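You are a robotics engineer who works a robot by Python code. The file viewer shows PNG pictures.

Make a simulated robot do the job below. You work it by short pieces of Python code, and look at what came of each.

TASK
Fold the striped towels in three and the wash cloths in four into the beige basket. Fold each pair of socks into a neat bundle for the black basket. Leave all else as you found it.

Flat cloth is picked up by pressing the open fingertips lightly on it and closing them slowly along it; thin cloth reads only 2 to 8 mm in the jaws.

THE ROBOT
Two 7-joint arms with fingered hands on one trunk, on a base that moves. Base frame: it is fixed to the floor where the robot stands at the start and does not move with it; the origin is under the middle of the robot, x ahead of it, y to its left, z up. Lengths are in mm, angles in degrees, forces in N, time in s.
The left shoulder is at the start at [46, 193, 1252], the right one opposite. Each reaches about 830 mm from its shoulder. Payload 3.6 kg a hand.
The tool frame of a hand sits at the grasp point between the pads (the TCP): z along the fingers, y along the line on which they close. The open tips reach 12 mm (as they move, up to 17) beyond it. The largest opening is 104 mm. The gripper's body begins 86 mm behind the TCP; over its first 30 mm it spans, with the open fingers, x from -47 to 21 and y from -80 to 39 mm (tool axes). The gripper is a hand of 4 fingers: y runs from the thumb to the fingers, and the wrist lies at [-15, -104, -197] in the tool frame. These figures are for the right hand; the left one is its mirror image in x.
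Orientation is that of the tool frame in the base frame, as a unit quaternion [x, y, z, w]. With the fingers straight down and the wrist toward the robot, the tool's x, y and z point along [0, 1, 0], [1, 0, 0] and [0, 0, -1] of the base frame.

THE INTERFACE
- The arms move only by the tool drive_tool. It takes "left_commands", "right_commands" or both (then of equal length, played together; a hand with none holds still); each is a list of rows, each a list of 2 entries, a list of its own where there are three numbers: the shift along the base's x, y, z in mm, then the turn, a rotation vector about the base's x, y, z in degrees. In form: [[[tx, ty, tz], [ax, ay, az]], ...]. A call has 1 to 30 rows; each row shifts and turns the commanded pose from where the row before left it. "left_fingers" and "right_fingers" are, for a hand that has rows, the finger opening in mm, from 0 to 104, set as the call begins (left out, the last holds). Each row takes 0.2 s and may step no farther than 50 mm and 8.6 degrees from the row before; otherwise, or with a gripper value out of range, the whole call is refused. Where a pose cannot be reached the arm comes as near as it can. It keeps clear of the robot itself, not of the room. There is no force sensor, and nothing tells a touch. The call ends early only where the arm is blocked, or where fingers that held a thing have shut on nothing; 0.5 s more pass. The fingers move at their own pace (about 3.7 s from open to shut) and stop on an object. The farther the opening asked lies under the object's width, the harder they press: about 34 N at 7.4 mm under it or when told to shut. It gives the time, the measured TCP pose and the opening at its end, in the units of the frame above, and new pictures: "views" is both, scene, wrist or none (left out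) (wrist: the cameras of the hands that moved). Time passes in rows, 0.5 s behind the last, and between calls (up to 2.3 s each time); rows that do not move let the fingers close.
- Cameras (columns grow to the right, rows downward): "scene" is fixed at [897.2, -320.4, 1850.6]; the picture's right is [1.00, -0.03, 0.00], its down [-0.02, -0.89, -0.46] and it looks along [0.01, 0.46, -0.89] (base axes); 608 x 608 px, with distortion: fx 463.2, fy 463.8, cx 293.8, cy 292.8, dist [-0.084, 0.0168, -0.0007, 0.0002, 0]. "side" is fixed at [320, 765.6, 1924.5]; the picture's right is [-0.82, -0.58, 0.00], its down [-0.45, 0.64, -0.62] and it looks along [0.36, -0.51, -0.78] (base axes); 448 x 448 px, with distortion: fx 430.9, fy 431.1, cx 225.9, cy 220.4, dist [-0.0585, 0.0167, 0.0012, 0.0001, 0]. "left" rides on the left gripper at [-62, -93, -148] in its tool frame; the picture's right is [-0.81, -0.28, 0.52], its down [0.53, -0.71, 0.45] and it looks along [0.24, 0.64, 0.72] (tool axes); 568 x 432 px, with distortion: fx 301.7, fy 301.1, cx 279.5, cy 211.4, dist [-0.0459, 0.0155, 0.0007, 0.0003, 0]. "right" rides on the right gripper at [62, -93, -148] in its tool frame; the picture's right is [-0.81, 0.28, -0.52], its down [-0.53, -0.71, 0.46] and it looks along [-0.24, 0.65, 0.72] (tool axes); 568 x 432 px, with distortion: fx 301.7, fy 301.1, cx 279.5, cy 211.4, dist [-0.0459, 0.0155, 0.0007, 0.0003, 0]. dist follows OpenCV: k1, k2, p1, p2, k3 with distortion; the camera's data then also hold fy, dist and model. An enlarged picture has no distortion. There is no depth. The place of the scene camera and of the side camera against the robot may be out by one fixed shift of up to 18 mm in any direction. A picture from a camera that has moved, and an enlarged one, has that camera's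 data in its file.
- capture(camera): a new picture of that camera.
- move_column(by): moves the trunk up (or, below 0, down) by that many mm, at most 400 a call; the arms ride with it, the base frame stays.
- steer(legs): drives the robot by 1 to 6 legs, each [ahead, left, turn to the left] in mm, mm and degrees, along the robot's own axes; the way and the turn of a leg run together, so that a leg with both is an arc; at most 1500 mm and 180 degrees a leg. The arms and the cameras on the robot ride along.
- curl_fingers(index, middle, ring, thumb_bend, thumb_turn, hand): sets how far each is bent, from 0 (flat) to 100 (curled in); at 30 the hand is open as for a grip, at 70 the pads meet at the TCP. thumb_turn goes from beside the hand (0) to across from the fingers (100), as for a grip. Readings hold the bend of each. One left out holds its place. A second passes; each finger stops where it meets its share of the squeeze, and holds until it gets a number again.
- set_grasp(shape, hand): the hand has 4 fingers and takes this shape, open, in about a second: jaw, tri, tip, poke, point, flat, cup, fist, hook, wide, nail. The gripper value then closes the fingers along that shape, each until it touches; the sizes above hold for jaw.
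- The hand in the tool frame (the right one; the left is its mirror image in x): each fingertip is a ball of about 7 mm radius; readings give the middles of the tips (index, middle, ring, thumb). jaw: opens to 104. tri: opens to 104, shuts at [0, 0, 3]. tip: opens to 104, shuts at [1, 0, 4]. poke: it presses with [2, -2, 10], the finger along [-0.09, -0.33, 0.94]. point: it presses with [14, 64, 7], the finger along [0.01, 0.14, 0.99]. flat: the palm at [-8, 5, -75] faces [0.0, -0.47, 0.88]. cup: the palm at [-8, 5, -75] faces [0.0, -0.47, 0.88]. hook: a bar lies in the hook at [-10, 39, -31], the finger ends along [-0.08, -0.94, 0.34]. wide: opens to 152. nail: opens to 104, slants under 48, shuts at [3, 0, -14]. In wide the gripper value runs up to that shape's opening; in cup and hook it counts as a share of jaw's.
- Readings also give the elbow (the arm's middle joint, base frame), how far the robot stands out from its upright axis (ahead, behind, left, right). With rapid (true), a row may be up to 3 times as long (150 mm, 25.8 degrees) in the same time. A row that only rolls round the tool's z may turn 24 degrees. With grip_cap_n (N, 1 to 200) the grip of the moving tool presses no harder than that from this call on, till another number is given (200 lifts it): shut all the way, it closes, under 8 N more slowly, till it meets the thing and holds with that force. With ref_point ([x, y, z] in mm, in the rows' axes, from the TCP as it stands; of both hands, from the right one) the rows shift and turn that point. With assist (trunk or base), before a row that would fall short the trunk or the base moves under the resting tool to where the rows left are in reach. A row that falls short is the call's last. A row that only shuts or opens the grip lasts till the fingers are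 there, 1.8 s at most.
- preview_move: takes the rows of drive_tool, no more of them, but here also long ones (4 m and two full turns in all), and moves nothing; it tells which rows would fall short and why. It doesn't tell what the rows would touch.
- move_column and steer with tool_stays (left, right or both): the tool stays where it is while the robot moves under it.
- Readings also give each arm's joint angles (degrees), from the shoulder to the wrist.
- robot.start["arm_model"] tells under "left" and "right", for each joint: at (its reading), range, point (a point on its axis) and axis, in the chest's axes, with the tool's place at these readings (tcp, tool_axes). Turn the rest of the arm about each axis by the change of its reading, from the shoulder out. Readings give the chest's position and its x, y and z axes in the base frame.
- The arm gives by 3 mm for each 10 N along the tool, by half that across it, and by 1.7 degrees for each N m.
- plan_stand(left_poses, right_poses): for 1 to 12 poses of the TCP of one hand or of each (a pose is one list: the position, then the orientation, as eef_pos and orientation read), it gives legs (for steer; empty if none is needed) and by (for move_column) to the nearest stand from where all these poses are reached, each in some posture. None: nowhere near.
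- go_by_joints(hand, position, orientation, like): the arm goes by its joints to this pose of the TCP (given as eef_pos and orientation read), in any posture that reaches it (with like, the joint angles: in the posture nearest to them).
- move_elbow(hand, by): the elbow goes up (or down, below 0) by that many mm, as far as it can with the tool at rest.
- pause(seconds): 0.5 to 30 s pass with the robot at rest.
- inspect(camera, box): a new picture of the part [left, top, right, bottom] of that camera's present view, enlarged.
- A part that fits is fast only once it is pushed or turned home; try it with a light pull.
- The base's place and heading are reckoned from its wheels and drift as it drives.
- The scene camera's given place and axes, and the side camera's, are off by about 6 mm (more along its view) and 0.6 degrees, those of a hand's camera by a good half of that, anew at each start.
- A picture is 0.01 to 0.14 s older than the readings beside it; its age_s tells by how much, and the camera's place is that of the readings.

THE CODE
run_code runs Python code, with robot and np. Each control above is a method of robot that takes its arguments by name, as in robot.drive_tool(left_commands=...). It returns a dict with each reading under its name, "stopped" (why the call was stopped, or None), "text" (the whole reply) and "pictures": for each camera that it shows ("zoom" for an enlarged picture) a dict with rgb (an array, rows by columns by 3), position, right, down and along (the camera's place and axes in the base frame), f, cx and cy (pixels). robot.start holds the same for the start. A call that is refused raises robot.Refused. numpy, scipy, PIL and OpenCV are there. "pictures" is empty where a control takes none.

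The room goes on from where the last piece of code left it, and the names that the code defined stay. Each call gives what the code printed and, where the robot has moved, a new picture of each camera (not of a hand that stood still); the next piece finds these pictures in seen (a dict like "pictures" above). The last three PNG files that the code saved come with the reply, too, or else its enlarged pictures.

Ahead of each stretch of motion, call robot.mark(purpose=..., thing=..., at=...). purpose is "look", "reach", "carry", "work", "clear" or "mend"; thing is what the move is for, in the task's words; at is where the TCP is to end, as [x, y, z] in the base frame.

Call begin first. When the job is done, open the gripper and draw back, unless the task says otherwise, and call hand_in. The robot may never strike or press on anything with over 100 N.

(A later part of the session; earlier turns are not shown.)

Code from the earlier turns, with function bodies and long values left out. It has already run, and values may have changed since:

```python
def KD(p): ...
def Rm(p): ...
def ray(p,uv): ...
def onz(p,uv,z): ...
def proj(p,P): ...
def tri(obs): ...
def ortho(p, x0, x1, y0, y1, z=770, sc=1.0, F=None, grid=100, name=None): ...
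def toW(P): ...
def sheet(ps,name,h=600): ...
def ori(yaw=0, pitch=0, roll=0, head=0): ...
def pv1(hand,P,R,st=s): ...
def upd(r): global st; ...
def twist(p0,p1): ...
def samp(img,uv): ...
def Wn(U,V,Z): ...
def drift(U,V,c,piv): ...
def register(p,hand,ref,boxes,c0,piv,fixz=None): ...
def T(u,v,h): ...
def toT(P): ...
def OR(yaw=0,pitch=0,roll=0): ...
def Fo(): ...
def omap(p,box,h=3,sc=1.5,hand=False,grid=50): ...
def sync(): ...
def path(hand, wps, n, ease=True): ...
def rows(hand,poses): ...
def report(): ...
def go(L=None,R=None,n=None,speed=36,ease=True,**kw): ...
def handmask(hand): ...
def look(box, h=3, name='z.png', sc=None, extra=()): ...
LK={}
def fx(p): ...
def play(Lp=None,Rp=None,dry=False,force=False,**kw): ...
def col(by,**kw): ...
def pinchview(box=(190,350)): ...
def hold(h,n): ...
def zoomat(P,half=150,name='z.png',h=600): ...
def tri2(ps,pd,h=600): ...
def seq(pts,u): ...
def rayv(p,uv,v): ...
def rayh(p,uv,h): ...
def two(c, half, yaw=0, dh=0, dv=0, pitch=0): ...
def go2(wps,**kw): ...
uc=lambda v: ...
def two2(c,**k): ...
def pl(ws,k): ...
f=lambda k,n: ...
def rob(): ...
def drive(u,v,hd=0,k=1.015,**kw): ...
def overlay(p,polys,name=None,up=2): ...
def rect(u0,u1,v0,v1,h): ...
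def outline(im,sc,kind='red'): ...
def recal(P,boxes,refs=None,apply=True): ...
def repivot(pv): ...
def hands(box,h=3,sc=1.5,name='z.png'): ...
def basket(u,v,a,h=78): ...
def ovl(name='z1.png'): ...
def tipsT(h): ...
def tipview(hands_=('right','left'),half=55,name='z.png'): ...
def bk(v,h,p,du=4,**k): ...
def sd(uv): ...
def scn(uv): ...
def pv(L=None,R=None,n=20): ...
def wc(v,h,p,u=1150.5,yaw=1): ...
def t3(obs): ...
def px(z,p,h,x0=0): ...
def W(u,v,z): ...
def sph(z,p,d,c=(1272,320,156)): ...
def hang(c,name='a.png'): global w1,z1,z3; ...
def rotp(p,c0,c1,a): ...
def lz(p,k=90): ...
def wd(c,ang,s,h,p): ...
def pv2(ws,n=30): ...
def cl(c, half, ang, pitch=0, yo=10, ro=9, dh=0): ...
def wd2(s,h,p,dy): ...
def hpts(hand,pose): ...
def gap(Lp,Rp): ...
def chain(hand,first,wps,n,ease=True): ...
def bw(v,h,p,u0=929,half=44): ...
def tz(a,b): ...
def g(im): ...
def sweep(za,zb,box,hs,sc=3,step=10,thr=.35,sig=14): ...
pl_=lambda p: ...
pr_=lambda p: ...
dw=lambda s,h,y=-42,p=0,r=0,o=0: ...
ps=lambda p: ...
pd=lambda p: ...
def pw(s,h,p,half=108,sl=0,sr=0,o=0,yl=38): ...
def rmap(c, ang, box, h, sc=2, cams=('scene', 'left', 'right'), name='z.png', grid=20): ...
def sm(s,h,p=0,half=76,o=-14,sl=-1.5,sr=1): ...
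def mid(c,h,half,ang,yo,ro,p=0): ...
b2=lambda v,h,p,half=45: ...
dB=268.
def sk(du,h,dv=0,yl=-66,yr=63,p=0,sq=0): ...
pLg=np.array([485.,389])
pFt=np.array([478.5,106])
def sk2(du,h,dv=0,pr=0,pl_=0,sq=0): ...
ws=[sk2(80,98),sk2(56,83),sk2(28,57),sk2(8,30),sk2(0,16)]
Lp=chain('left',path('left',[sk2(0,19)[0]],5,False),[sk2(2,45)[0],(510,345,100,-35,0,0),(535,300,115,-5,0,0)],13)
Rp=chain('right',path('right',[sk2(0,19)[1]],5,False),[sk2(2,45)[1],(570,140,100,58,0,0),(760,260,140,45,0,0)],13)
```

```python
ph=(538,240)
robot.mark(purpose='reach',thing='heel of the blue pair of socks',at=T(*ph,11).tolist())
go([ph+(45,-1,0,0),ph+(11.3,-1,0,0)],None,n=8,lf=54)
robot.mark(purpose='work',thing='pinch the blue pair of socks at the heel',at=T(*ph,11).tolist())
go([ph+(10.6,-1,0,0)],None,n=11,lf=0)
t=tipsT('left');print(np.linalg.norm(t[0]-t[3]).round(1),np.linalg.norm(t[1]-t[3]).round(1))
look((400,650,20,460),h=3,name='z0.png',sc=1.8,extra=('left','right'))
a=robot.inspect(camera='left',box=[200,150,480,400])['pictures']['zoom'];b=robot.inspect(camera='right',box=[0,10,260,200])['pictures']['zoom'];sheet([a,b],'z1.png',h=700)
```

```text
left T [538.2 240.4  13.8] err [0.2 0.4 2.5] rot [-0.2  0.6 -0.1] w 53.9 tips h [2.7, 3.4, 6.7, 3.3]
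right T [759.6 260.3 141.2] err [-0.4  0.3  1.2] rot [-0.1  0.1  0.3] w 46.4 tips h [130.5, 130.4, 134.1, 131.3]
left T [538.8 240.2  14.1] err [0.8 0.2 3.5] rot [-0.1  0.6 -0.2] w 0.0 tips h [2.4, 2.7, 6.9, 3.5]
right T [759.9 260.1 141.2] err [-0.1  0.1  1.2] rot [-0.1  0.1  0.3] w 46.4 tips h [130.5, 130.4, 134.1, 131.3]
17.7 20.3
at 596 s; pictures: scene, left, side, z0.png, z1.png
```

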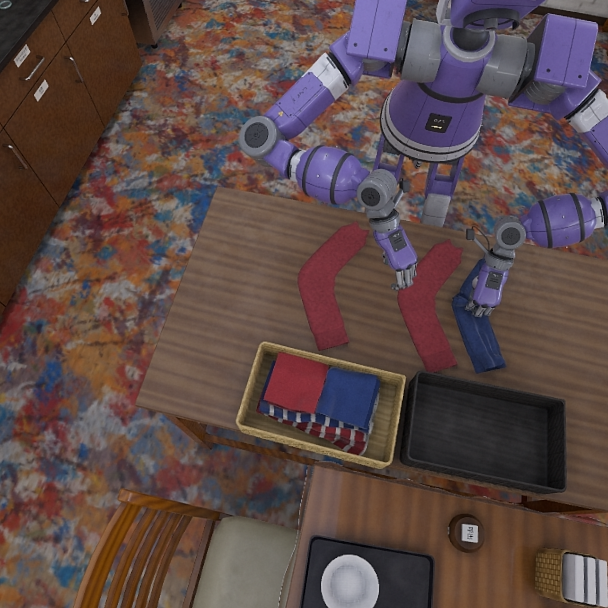

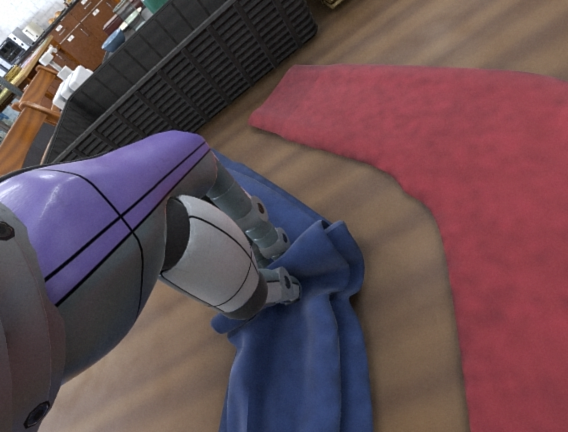

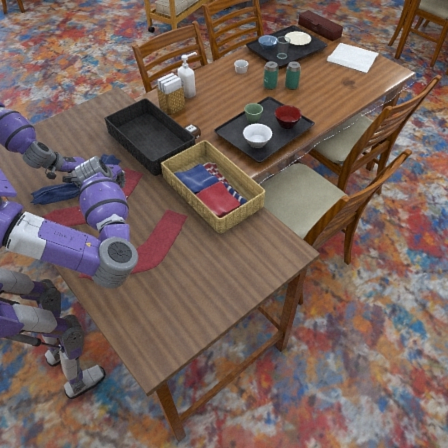

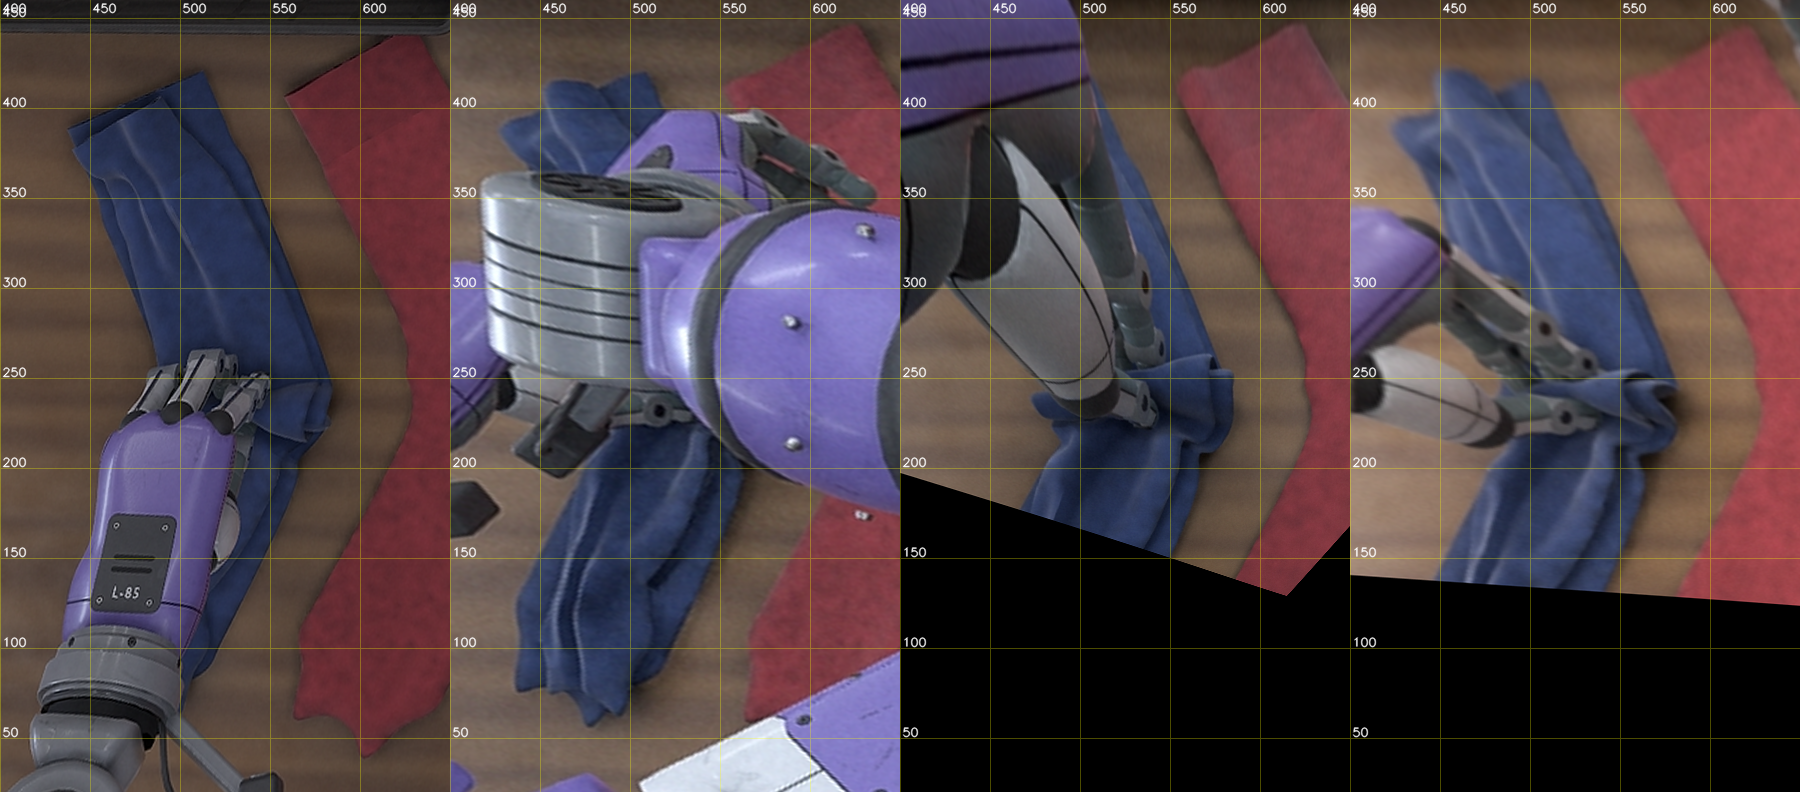

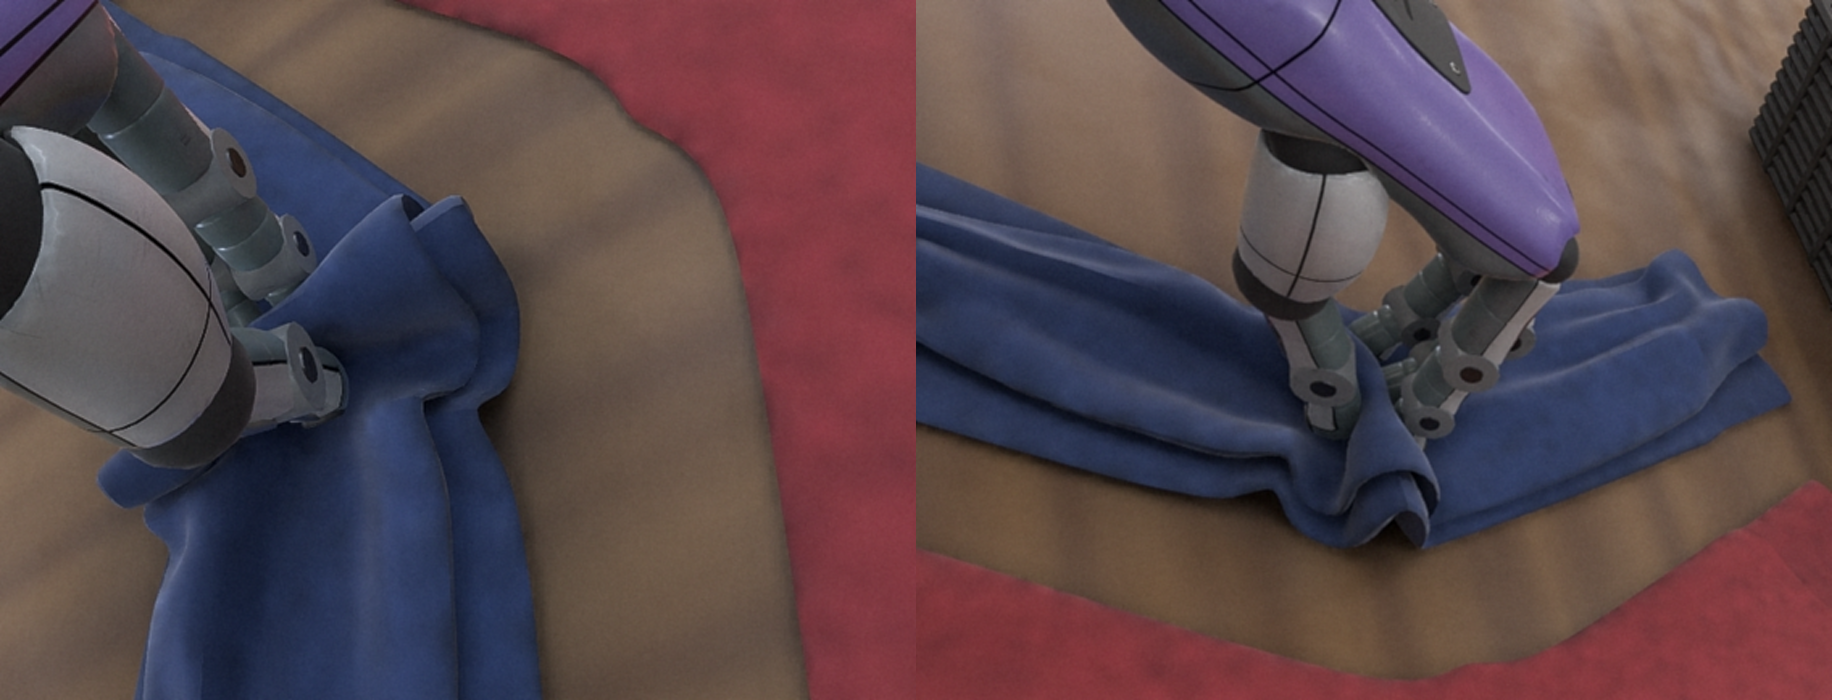

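```python
wl=[(536,241,60,-1,0,-3),(525,262,170,-1,0,-16),(515,345,270,-1,0,-24)]
robot.mark(purpose='work',thing='fold the blue pair of socks at the heel',at=T(515,345,270).tolist())
go(wl,None,n=15)
zoomat((510,345,160),160,'z.png',h=700)
a=robot.inspect(camera='left',box=[200,150,520,432])['pictures']['zoom'];b=robot.inspect(camera='right',box=[110,0,400,220])['pictures']['zoom'];sheet([a,b],'z1.png',h=700)
```

```text
left T [515.1 345.1 271. ] err [0.1 0.1 1. ] rot [-0.1  0.3 -0.2] w 0.0 tips h [261.3, 255.5, 252.8, 260.6]
right T [759.7 260.5 141.1] err [-0.3  0.5  1.1] rot [-0.1  0.1  0.3] w 46.4 tips h [130.4, 130.3, 134.0, 131.2]
at 600 s; pictures: scene, left, side, z.png, z1.png
```

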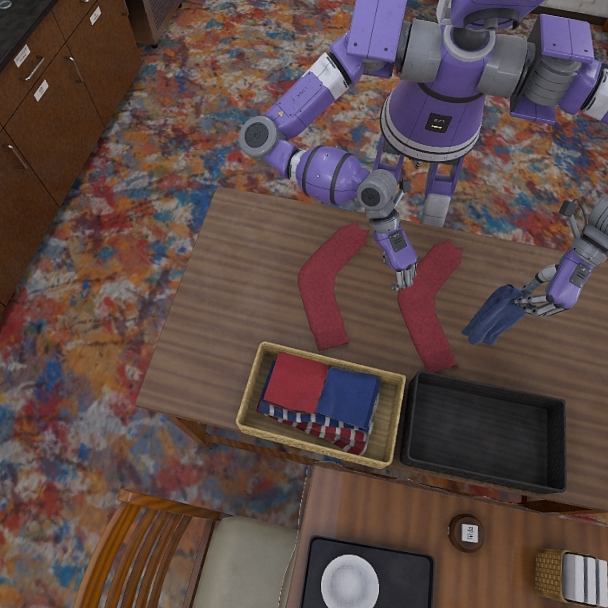

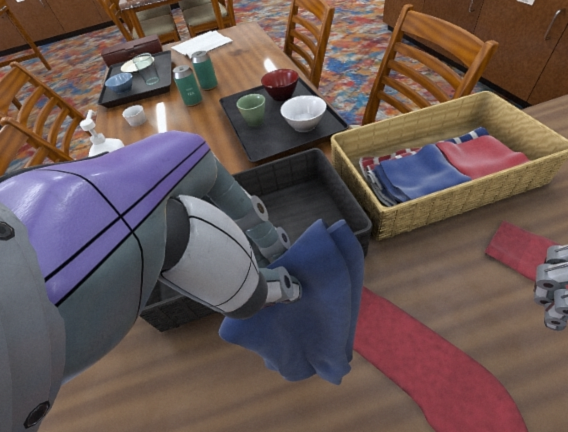

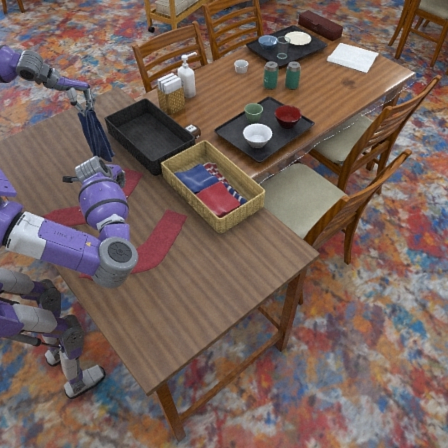

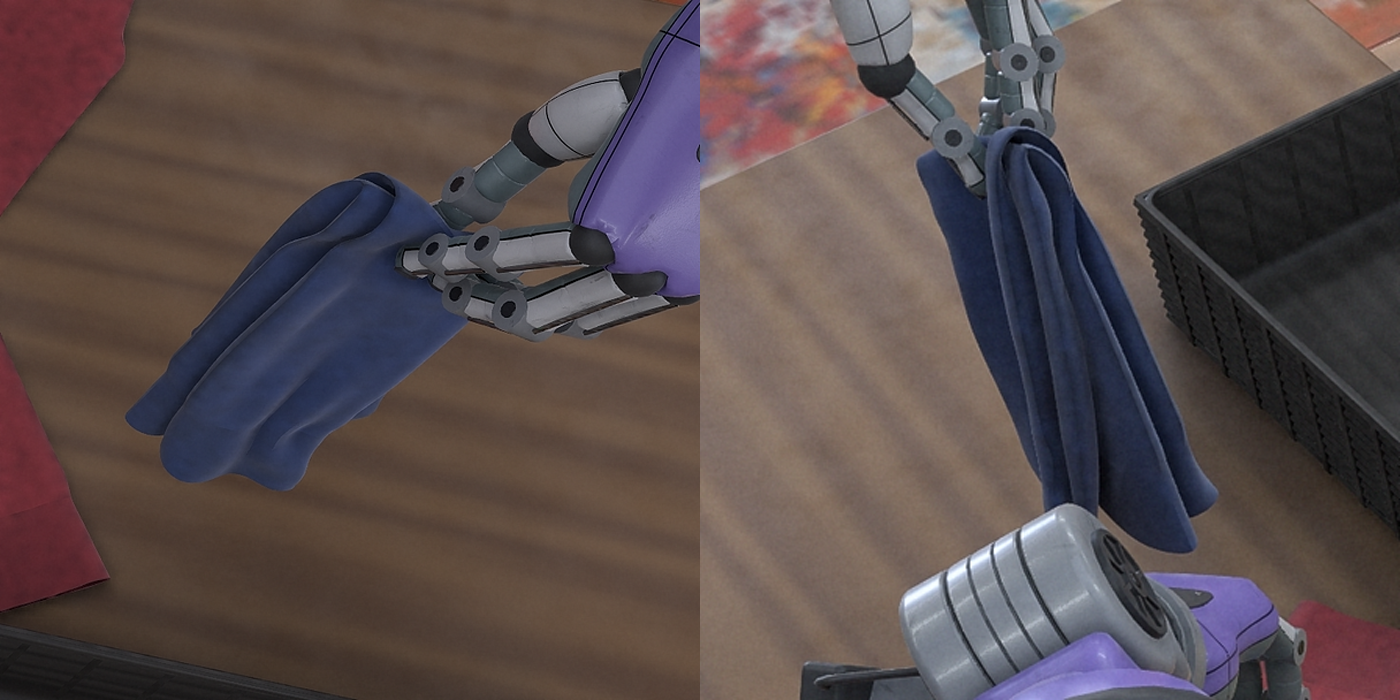

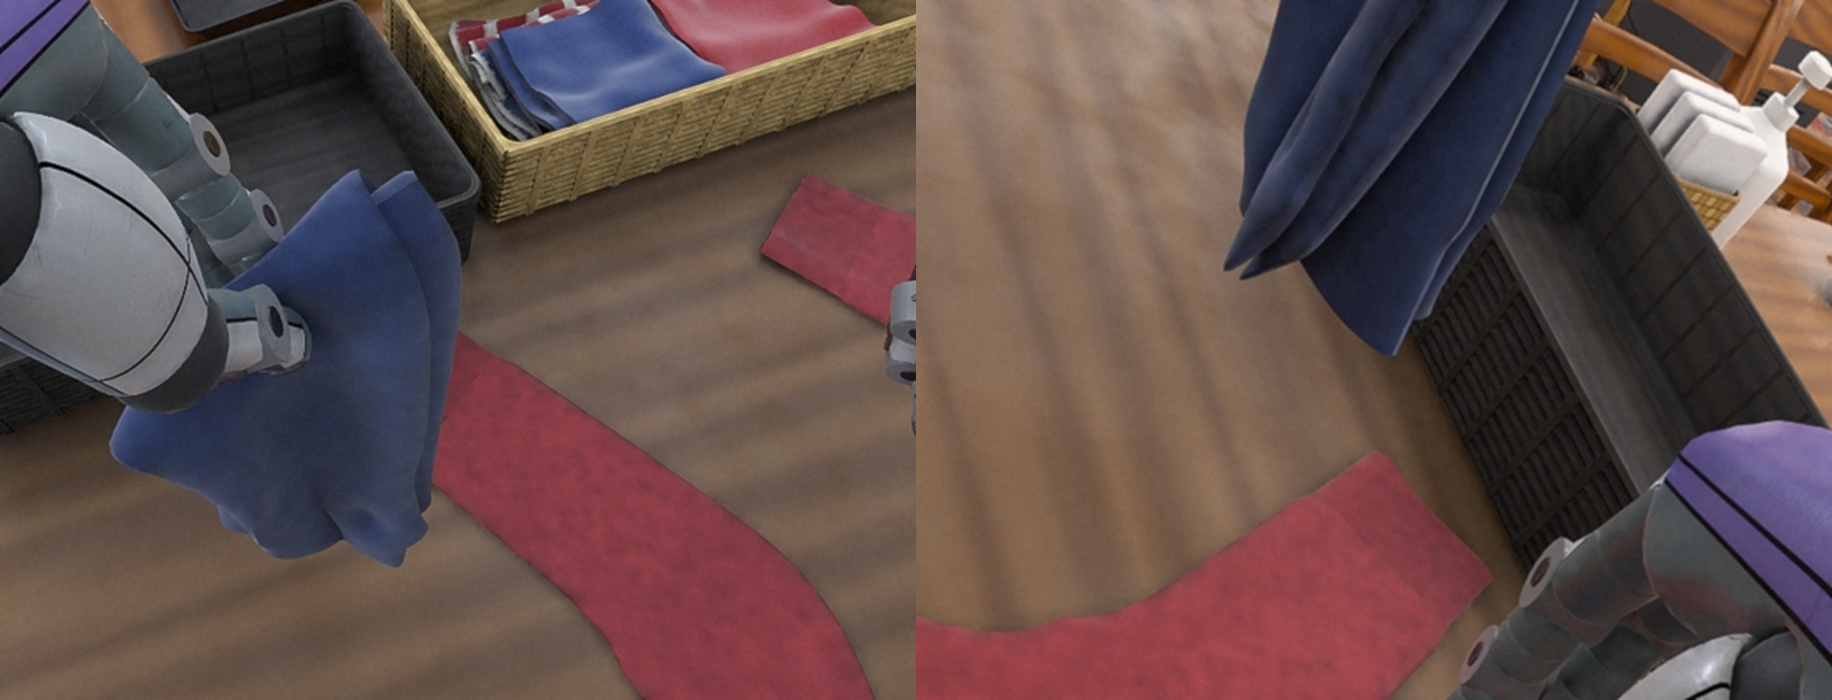

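```python
S=fx(LK['scene']);Sd=fx(LK['side']);w=LK['scene']['rgb'].shape[1]*700/LK['scene']['rgb'].shape[0]
ps=lambda p:(S,px(LK['scene'],p,700));pd=lambda p:(Sd,px(LK['side'],p,700,w));pl_=lambda p:(a,px(a,p,700));pr_=lambda p:(b,px(b,p,700,916))
print('cuff corner',t3([ps((128,425)),pr_((1396,355))]),t3([ps((128,425)),pd((1193,551))]))
print('cuff2',t3([ps((172,475)),pd((1217,503))]))
print('toe',t3([pl_((400,566)),pr_((1225,269))]))
print('heel',t3([pl_((358,172)),ps((365,176))]), t3([pl_((113,445)),pd((920,158))]))
print([rayh(S,px(LK['scene'],(295,485),700),h) for h in (80,100)])
rmap((500,567),0,(-185,185,-125,125),77,2.4,cams=('scene','side'),name='z.png')
```

```text
cuff corner (array([575.4, 362.7,  85.4]), [2.3, 2.3]) (array([573.6, 359.2,  80.1]), [2.9, 2.9])
cuff2 (array([554.7, 382.5,  82.9]), [1.4, 1.4])
toe (array([538.5, 307.3,  82.1]), [0.2, 0.2])
heel (array([550.8, 345.5, 297.8]), [6.7, 6.7]) (array([469.1, 327.3, 253.4]), [0.8, 0.8])
[array([499.6, 375. ,  80. ]), array([507.1, 384.4, 100. ])]
at 602 s; pictures: z.png
```

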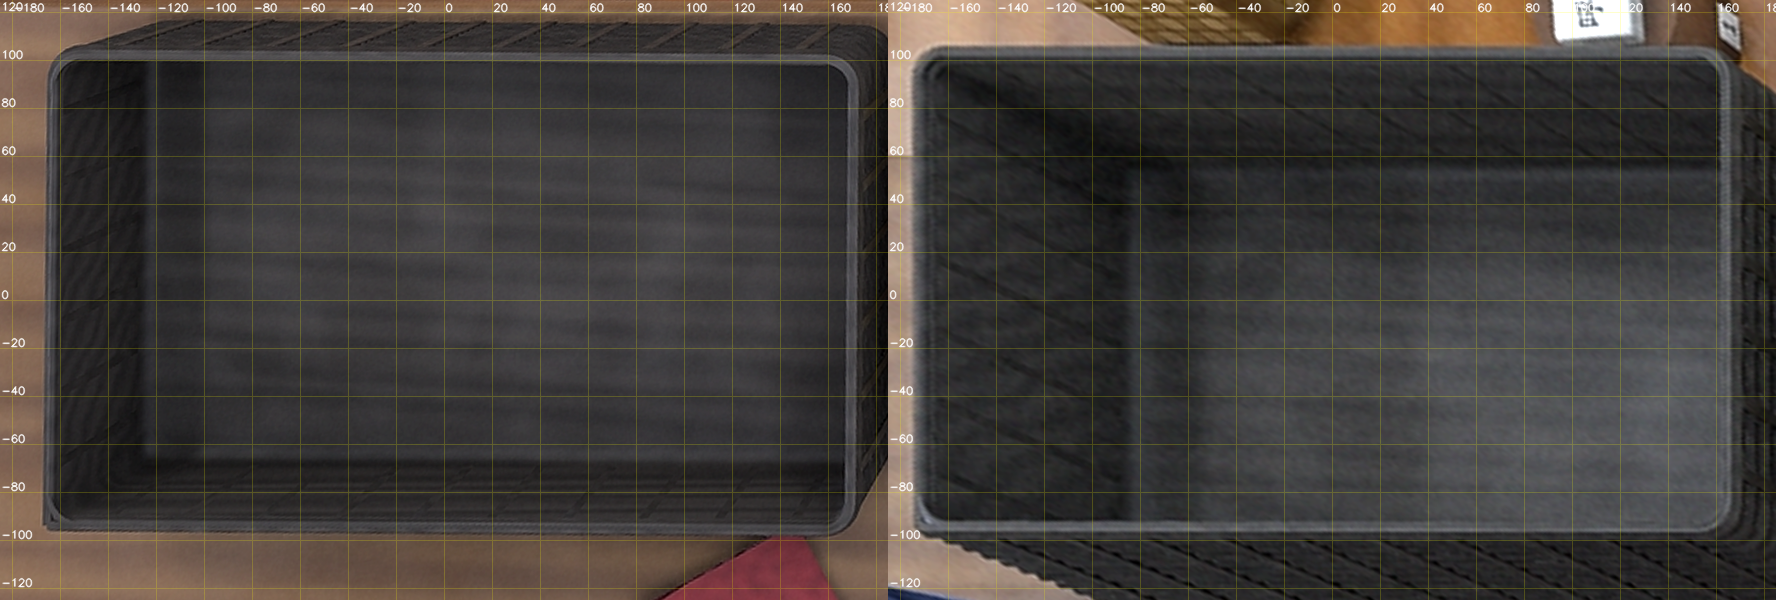

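```python
robot.mark(purpose='carry',thing='blue pair of socks to the black basket',at=T(440,540,280).tolist())
col(-90,tool_stays='both')
```

```text
left T [514.8 344.9 271.1] err [0. 0. 0.] rot [0. 0. 0.] w 0.0 tips h [261.4, 255.6, 252.9, 260.7]
right T [760.3 260.4 141.8] err [0. 0. 0.] rot [0. 0. 0.] w 46.4 tips h [131.2, 131.0, 134.7, 131.8]
trunk [-382.0, 154.0] chest [726.81 -83.93 378.  ] pitch 29.6
at 604 s; pictures: scene, side
```

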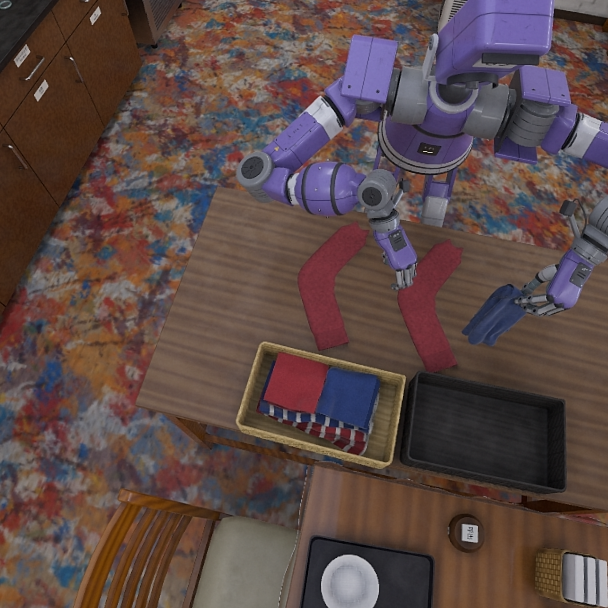

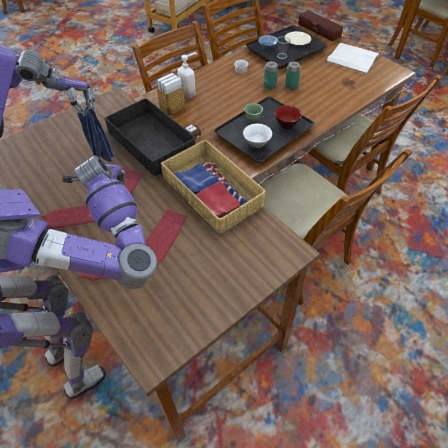

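```python
def wallgap(hand,Ps):
    out=[]
    for p in Ps:
        Q,r_=hpts(hand,p);Q=np.array([toT(q) for q in Q]);m=1e9
        for (u0,u1,v0,v1) in ((332,672,469,476),(332,672,664,671),(332,340,469,671),(664,672,469,671)):
            dd=np.sqrt(np.maximum(0,np.maximum(u0-Q[:,0],Q[:,0]-u1))**2+np.maximum(0,np.maximum(v0-Q[:,1],Q[:,1]-v1))**2+np.maximum(0,Q[:,2]-78)**2)-r_
            m=min(m,dd.min())
        out.append(round(m))
    return out
U=432
w1=[(465,450,290,-4,4,-20),(U,532,284,-6,8,-20),(U,530,235,-6,8,-20),(U,478,208,-6,4,-20)]
w2=[(U,482,192,-6,2,-20),(U,520,166,-5,2,-20),(U,568,135,-4,6,-20),(U,620,100,-4,12,-20)]
Lp=chain('left',path('left',w1,15),w2,12);print(wallgap('left',Lp))
robot.mark(purpose='work',thing='fold the blue pair of socks into a bundle in the black basket',at=T(U,545,35).tolist())
play(Lp,None)
zoomat((U,570,40),120,'z.png',h=700)
rmap((U,567),0,(-95,95,-100,100),6,3.2,cams=('scene','side','left'),name='z1.png')
```

```text
[190, 190, 190, 191, 193, 195, 200, 197, 194, 180, 150, 135, 126, 121, 120, 112, 103, 93, 83, 74, 67, 66, 56, 40, 27, 17, 11]
left T [432.3 620.3  98.9] err [ 0.3  0.3 -1.1] rot [ 0.4 -0.2  0.1] w 0.0 tips h [90.6, 85.1, 82.7, 87.3]
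right T [760.1 260.3 140.9] err [-0.2 -0.  -0.9] rot [ 0.1  0.1 -0. ] w 46.4 tips h [130.2, 130.1, 133.8, 131.0]
at 610 s; pictures: scene, left, side, z.png, z1.png
```

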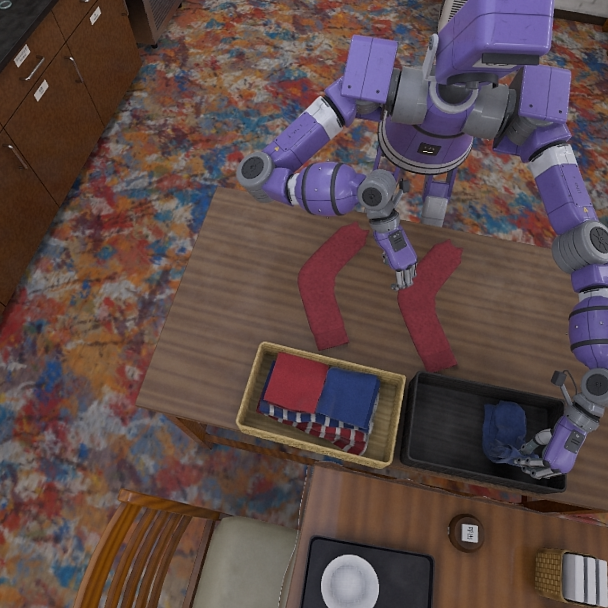

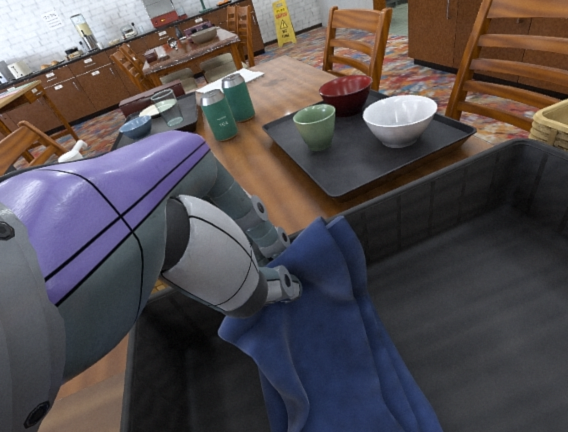

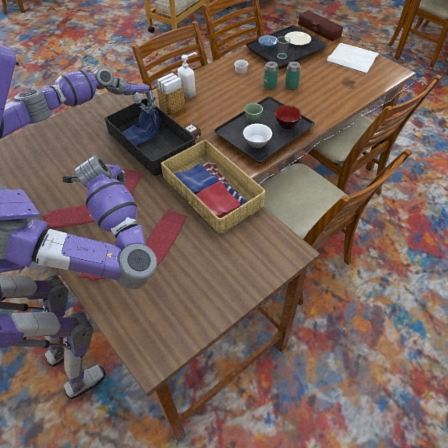

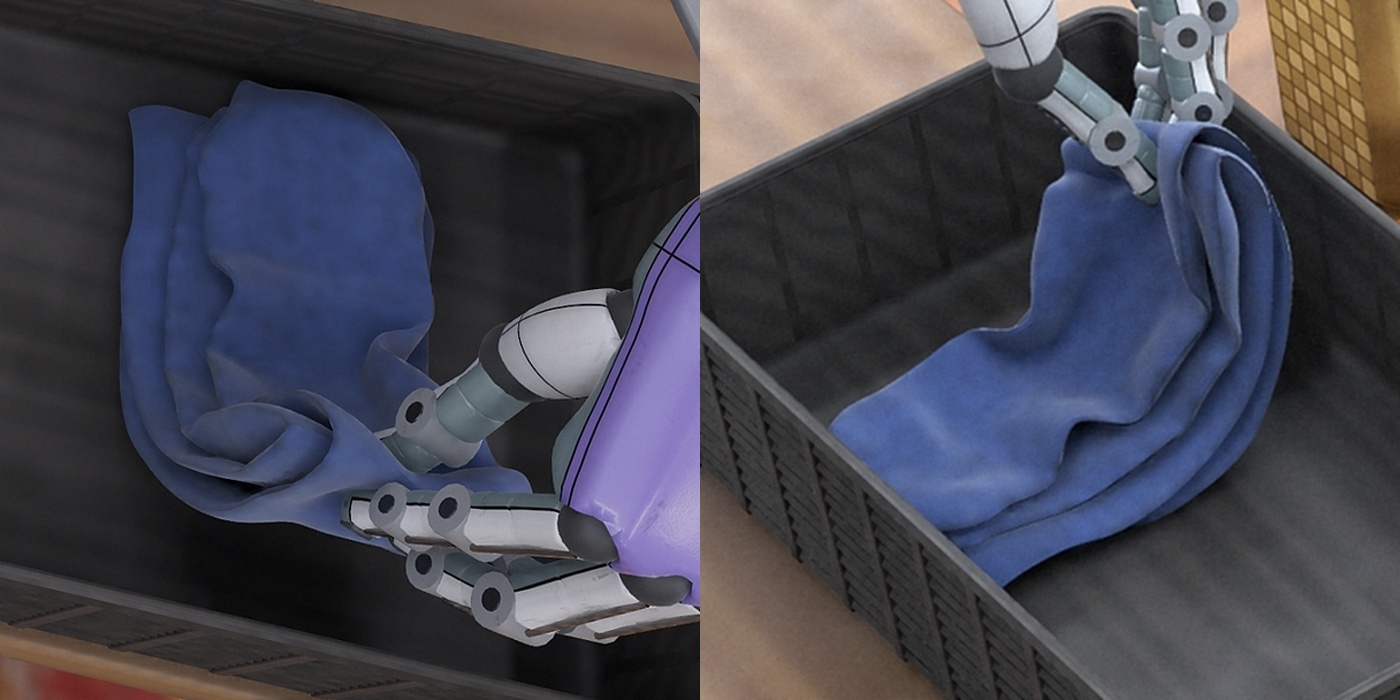

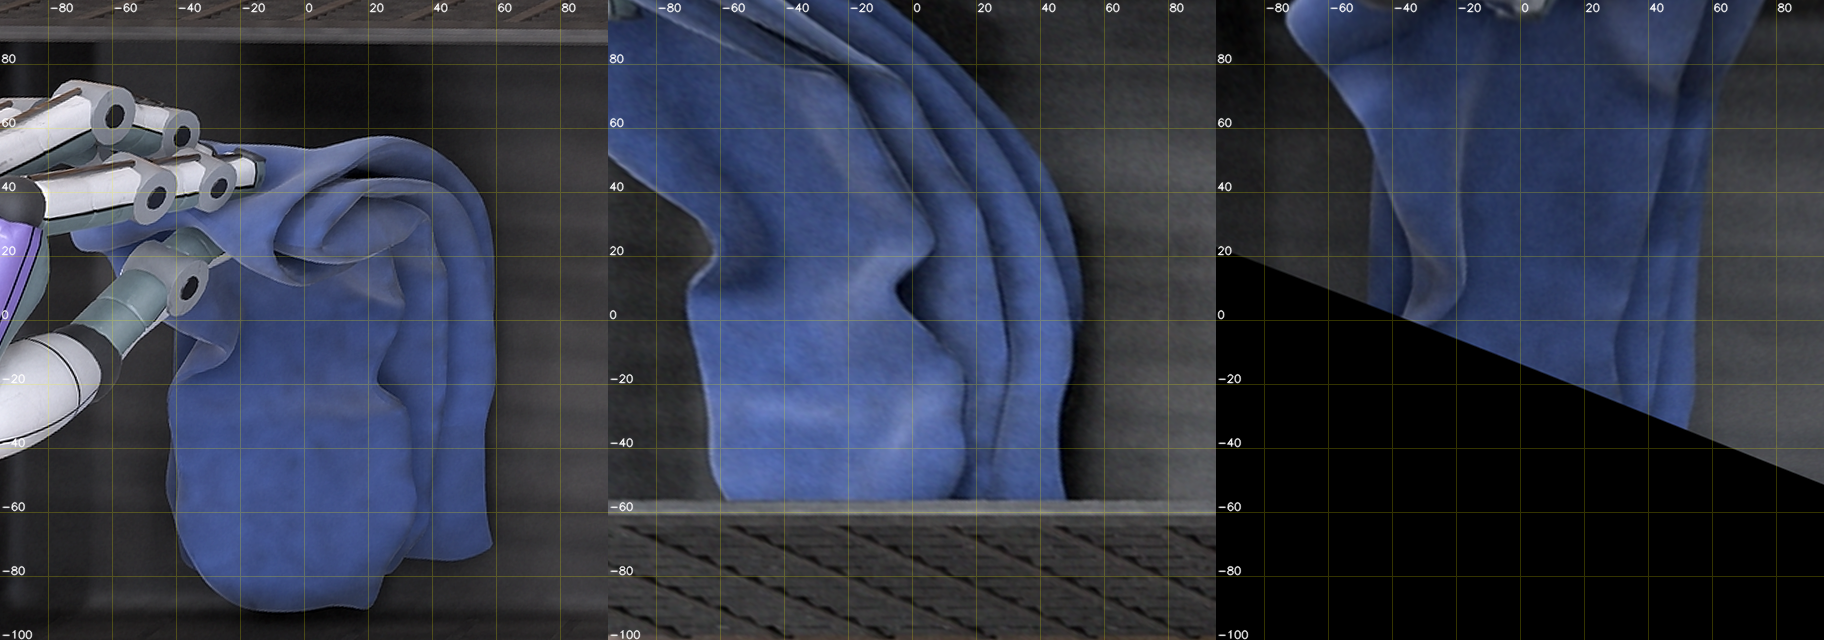

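```python
w1=[(U+3,643,92,-6,20,-13)]
w2=[(U+3,612,101,-6,12,-16),(U+4,577,92,-12,8,-12),(U+5,549,70,-20,4,-5),(U+6,534,44,-24,0,0)]
Lp=chain('left',path('left',w1,4),w2,13);print(wallgap('left',Lp))
play(Lp,None)
zoomat((U,570,40),120,'z.png',h=700)
rmap((U,567),0,(-95,95,-100,100),15,3.2,cams=('scene','side','left'),name='z1.png')
```

```text
[11, 11, 13, 15, 14, 14, 15, 17, 23, 32, 41, 40, 31, 22, 15, 10, 8]
left T [437.7 534.5  43.6] err [-0.3  0.5 -0.4] rot [-0.   0.   0.2] w 0.0 tips h [31.5, 32.4, 36.7, 33.7]
right T [760.1 260.2 140.9] err [-0.2 -0.1 -0.9] rot [ 0.1  0.1 -0. ] w 46.4 tips h [130.2, 130.1, 133.8, 131.0]
at 614 s; pictures: scene, left, side, z.png, z1.png
```

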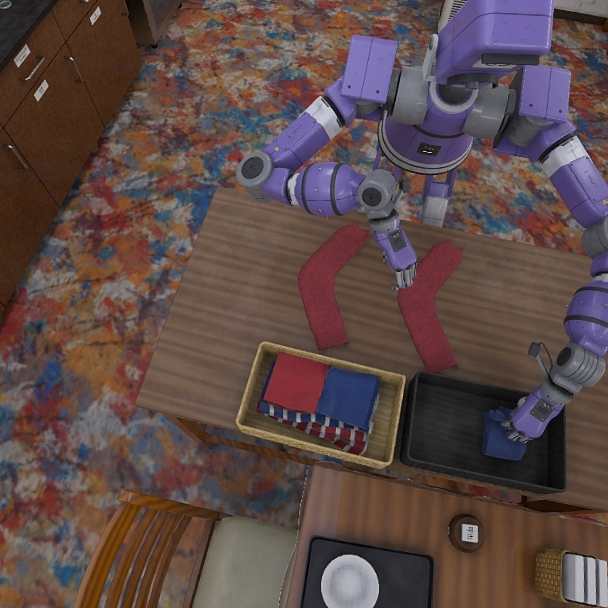

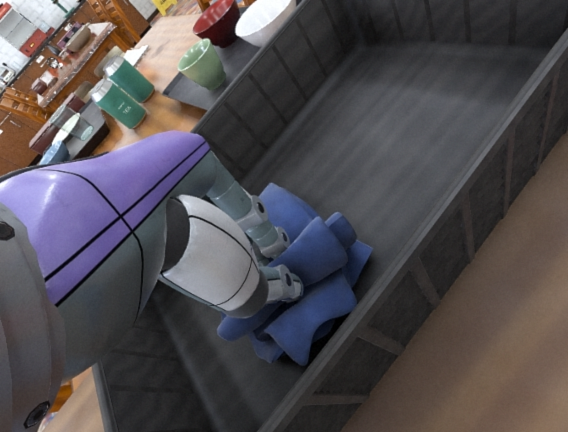

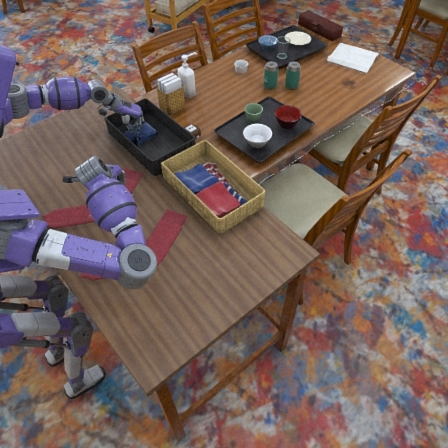

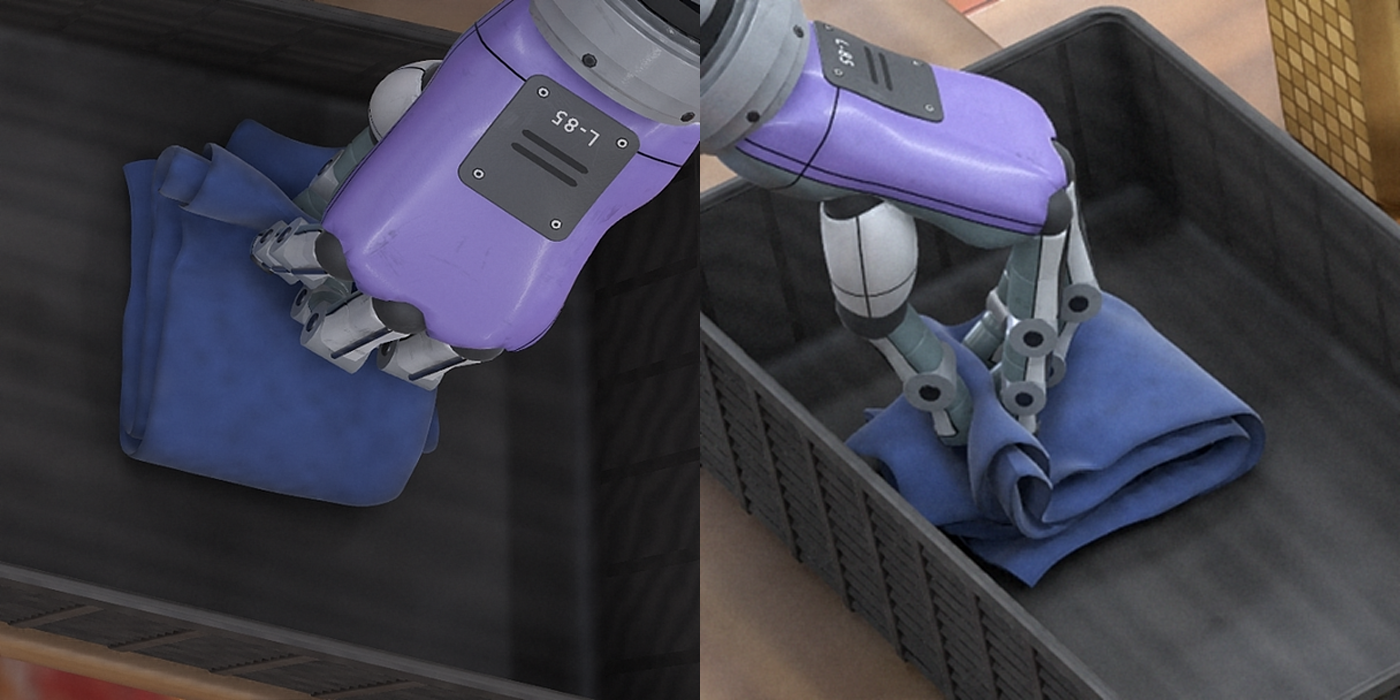

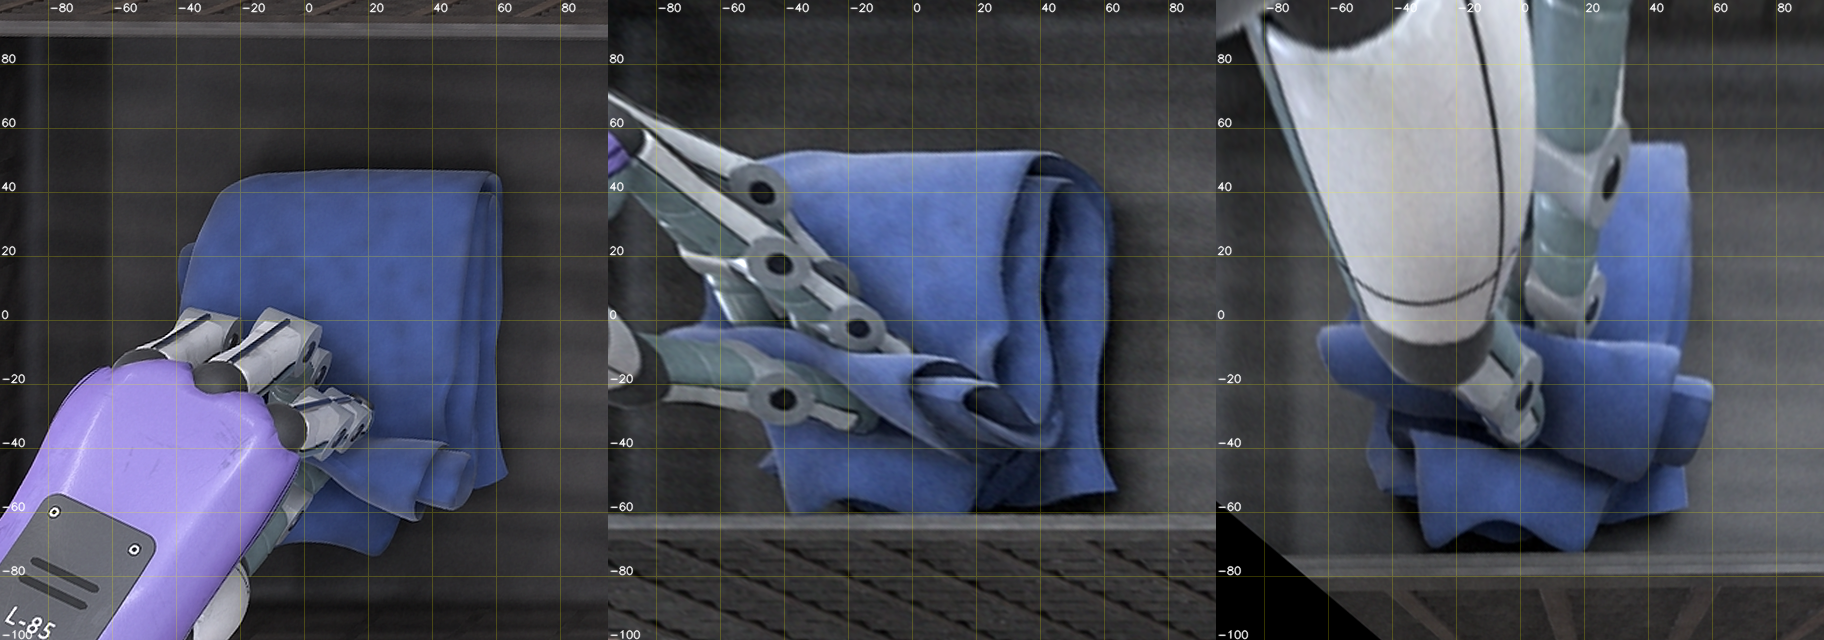

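```python
robot.mark(purpose='clear',thing='blue sock bundle',at=T(U+6,520,170).tolist())
Lp=chain('left',path('left',[(U+5,530,47,-24,0,0)],3,False),[(U+2,521,60,-24,0,0),(U+2,516,88,-24,0,0)],6);print(wallgap('left',Lp))
play(Lp,None,lf=40)
col(90,tool_stays='right')
zoomat((U,560,20),100,'z.png',h=700)
```

```text
[6, 5, 4, 1, 0, 0, -2, -2, 2]
left T [433.7 516.4  87.2] err [-0.3  0.4 -0.8] rot [0.  0.  0.2] w 40.6 tips h [76.5, 75.6, 80.8, 77.5]
right T [760.2 260.2 140.8] err [-0.1 -0.1 -1. ] rot [ 0.1  0.1 -0. ] w 46.4 tips h [130.1, 130.0, 133.7, 130.9]
left T [434.5 516.6 175.5] err [0. 0. 0.] rot [0. 0. 0.] w 40.6 tips h [164.8, 163.8, 168.9, 165.9]
right T [759.8 260.7 139.7] err [0. 0. 0.] rot [0. 0. 0.] w 46.4 tips h [129.1, 128.9, 132.6, 129.7]
trunk [-472.0, 64.0] chest [ 726.68 -110.75  471.2 ] pitch 20.2
at 619 s; pictures: scene, left, side, z.png
```

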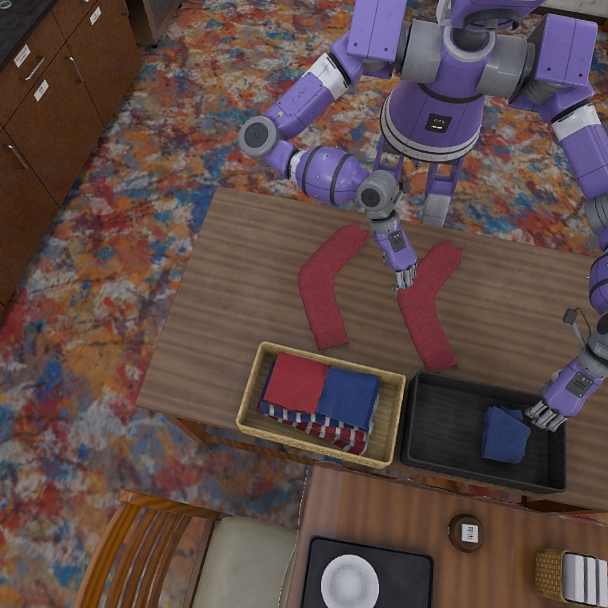

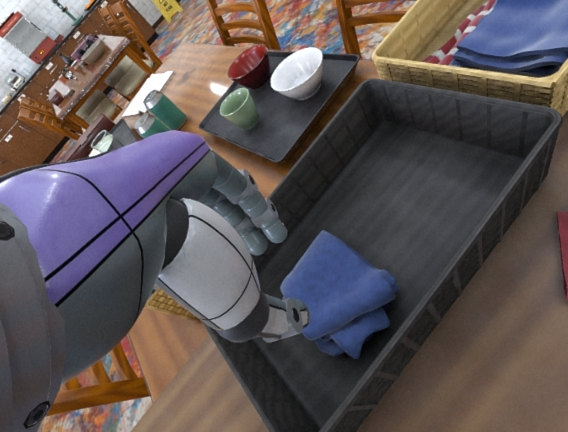

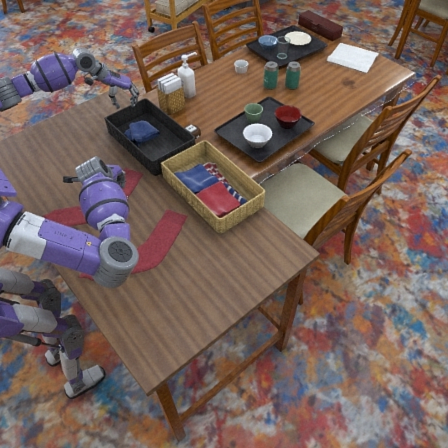

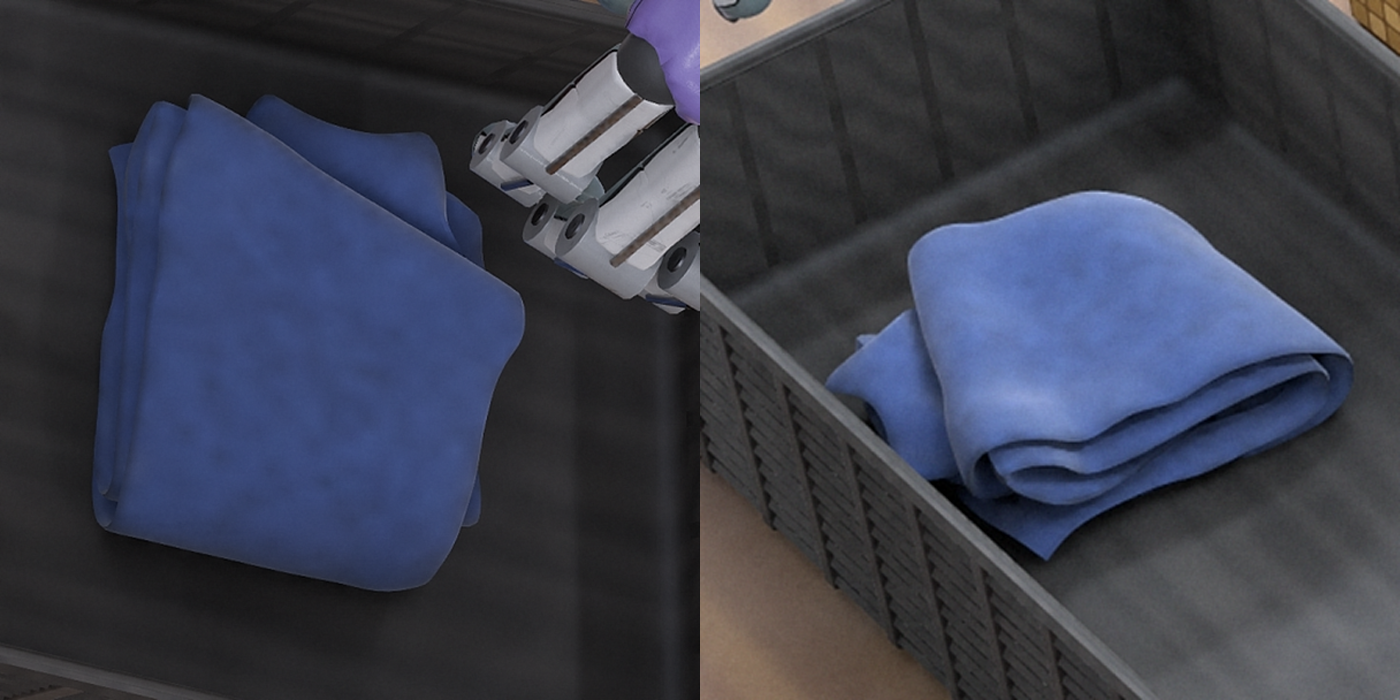

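```python
dA,dR=135.5,403.5
wl=[(560,440,160,-35,0,0),(800,392,95,-58,0,0),sk2(dR,38,-2)[0]];wr=[(850,210,90,52,0,0),(880,130,50,60,0,0),sk2(dR,36,-2)[1]]
Lp=chain('left',path('left',wl,17),[sk2(dR,10.2,-2)[0]],4);Rp=path('right',wr,12);Rp=chain('right',Rp+Rp[-1:]*5,[sk2(dR,10.2,-2)[1]],4)
Rp=chain('right',path('right',wr,17),[sk2(dR,10.2,-2)[1]],4)
print(gap(Lp,Rp),min(wallgap('left',Lp)))
robot.mark(purpose='reach',thing='red sock',at=T(pFt[0]+dR,pFt[1]-2,10).tolist())
play(Lp,Rp,lf=42,rf=42)
look((780,1030,20,460),h=2,name='z.png',sc=1.8,extra=('left','right'))
```

```text
[264, 258, 251, 242, 232, 221, 207, 189, 169, 151, 137, 127, 120, 116, 114, 115, 118, 117, 117, 117, 117] 50
left T [888.3 386.4  12.5] err [-0.2 -0.6  2.3] rot [-0.3  0.1  0.4] w 42.3 tips h [1.7, 1.7, 5.8, 2.7]
right T [882.1 103.8  12.3] err [ 0.1 -0.2  2.1] rot [ 0.1 -0.1 -0.2] w 41.8 tips h [0.7, 1.9, 5.1, 1.5]
at 623 s; pictures: scene, right, left, side, z.png
```

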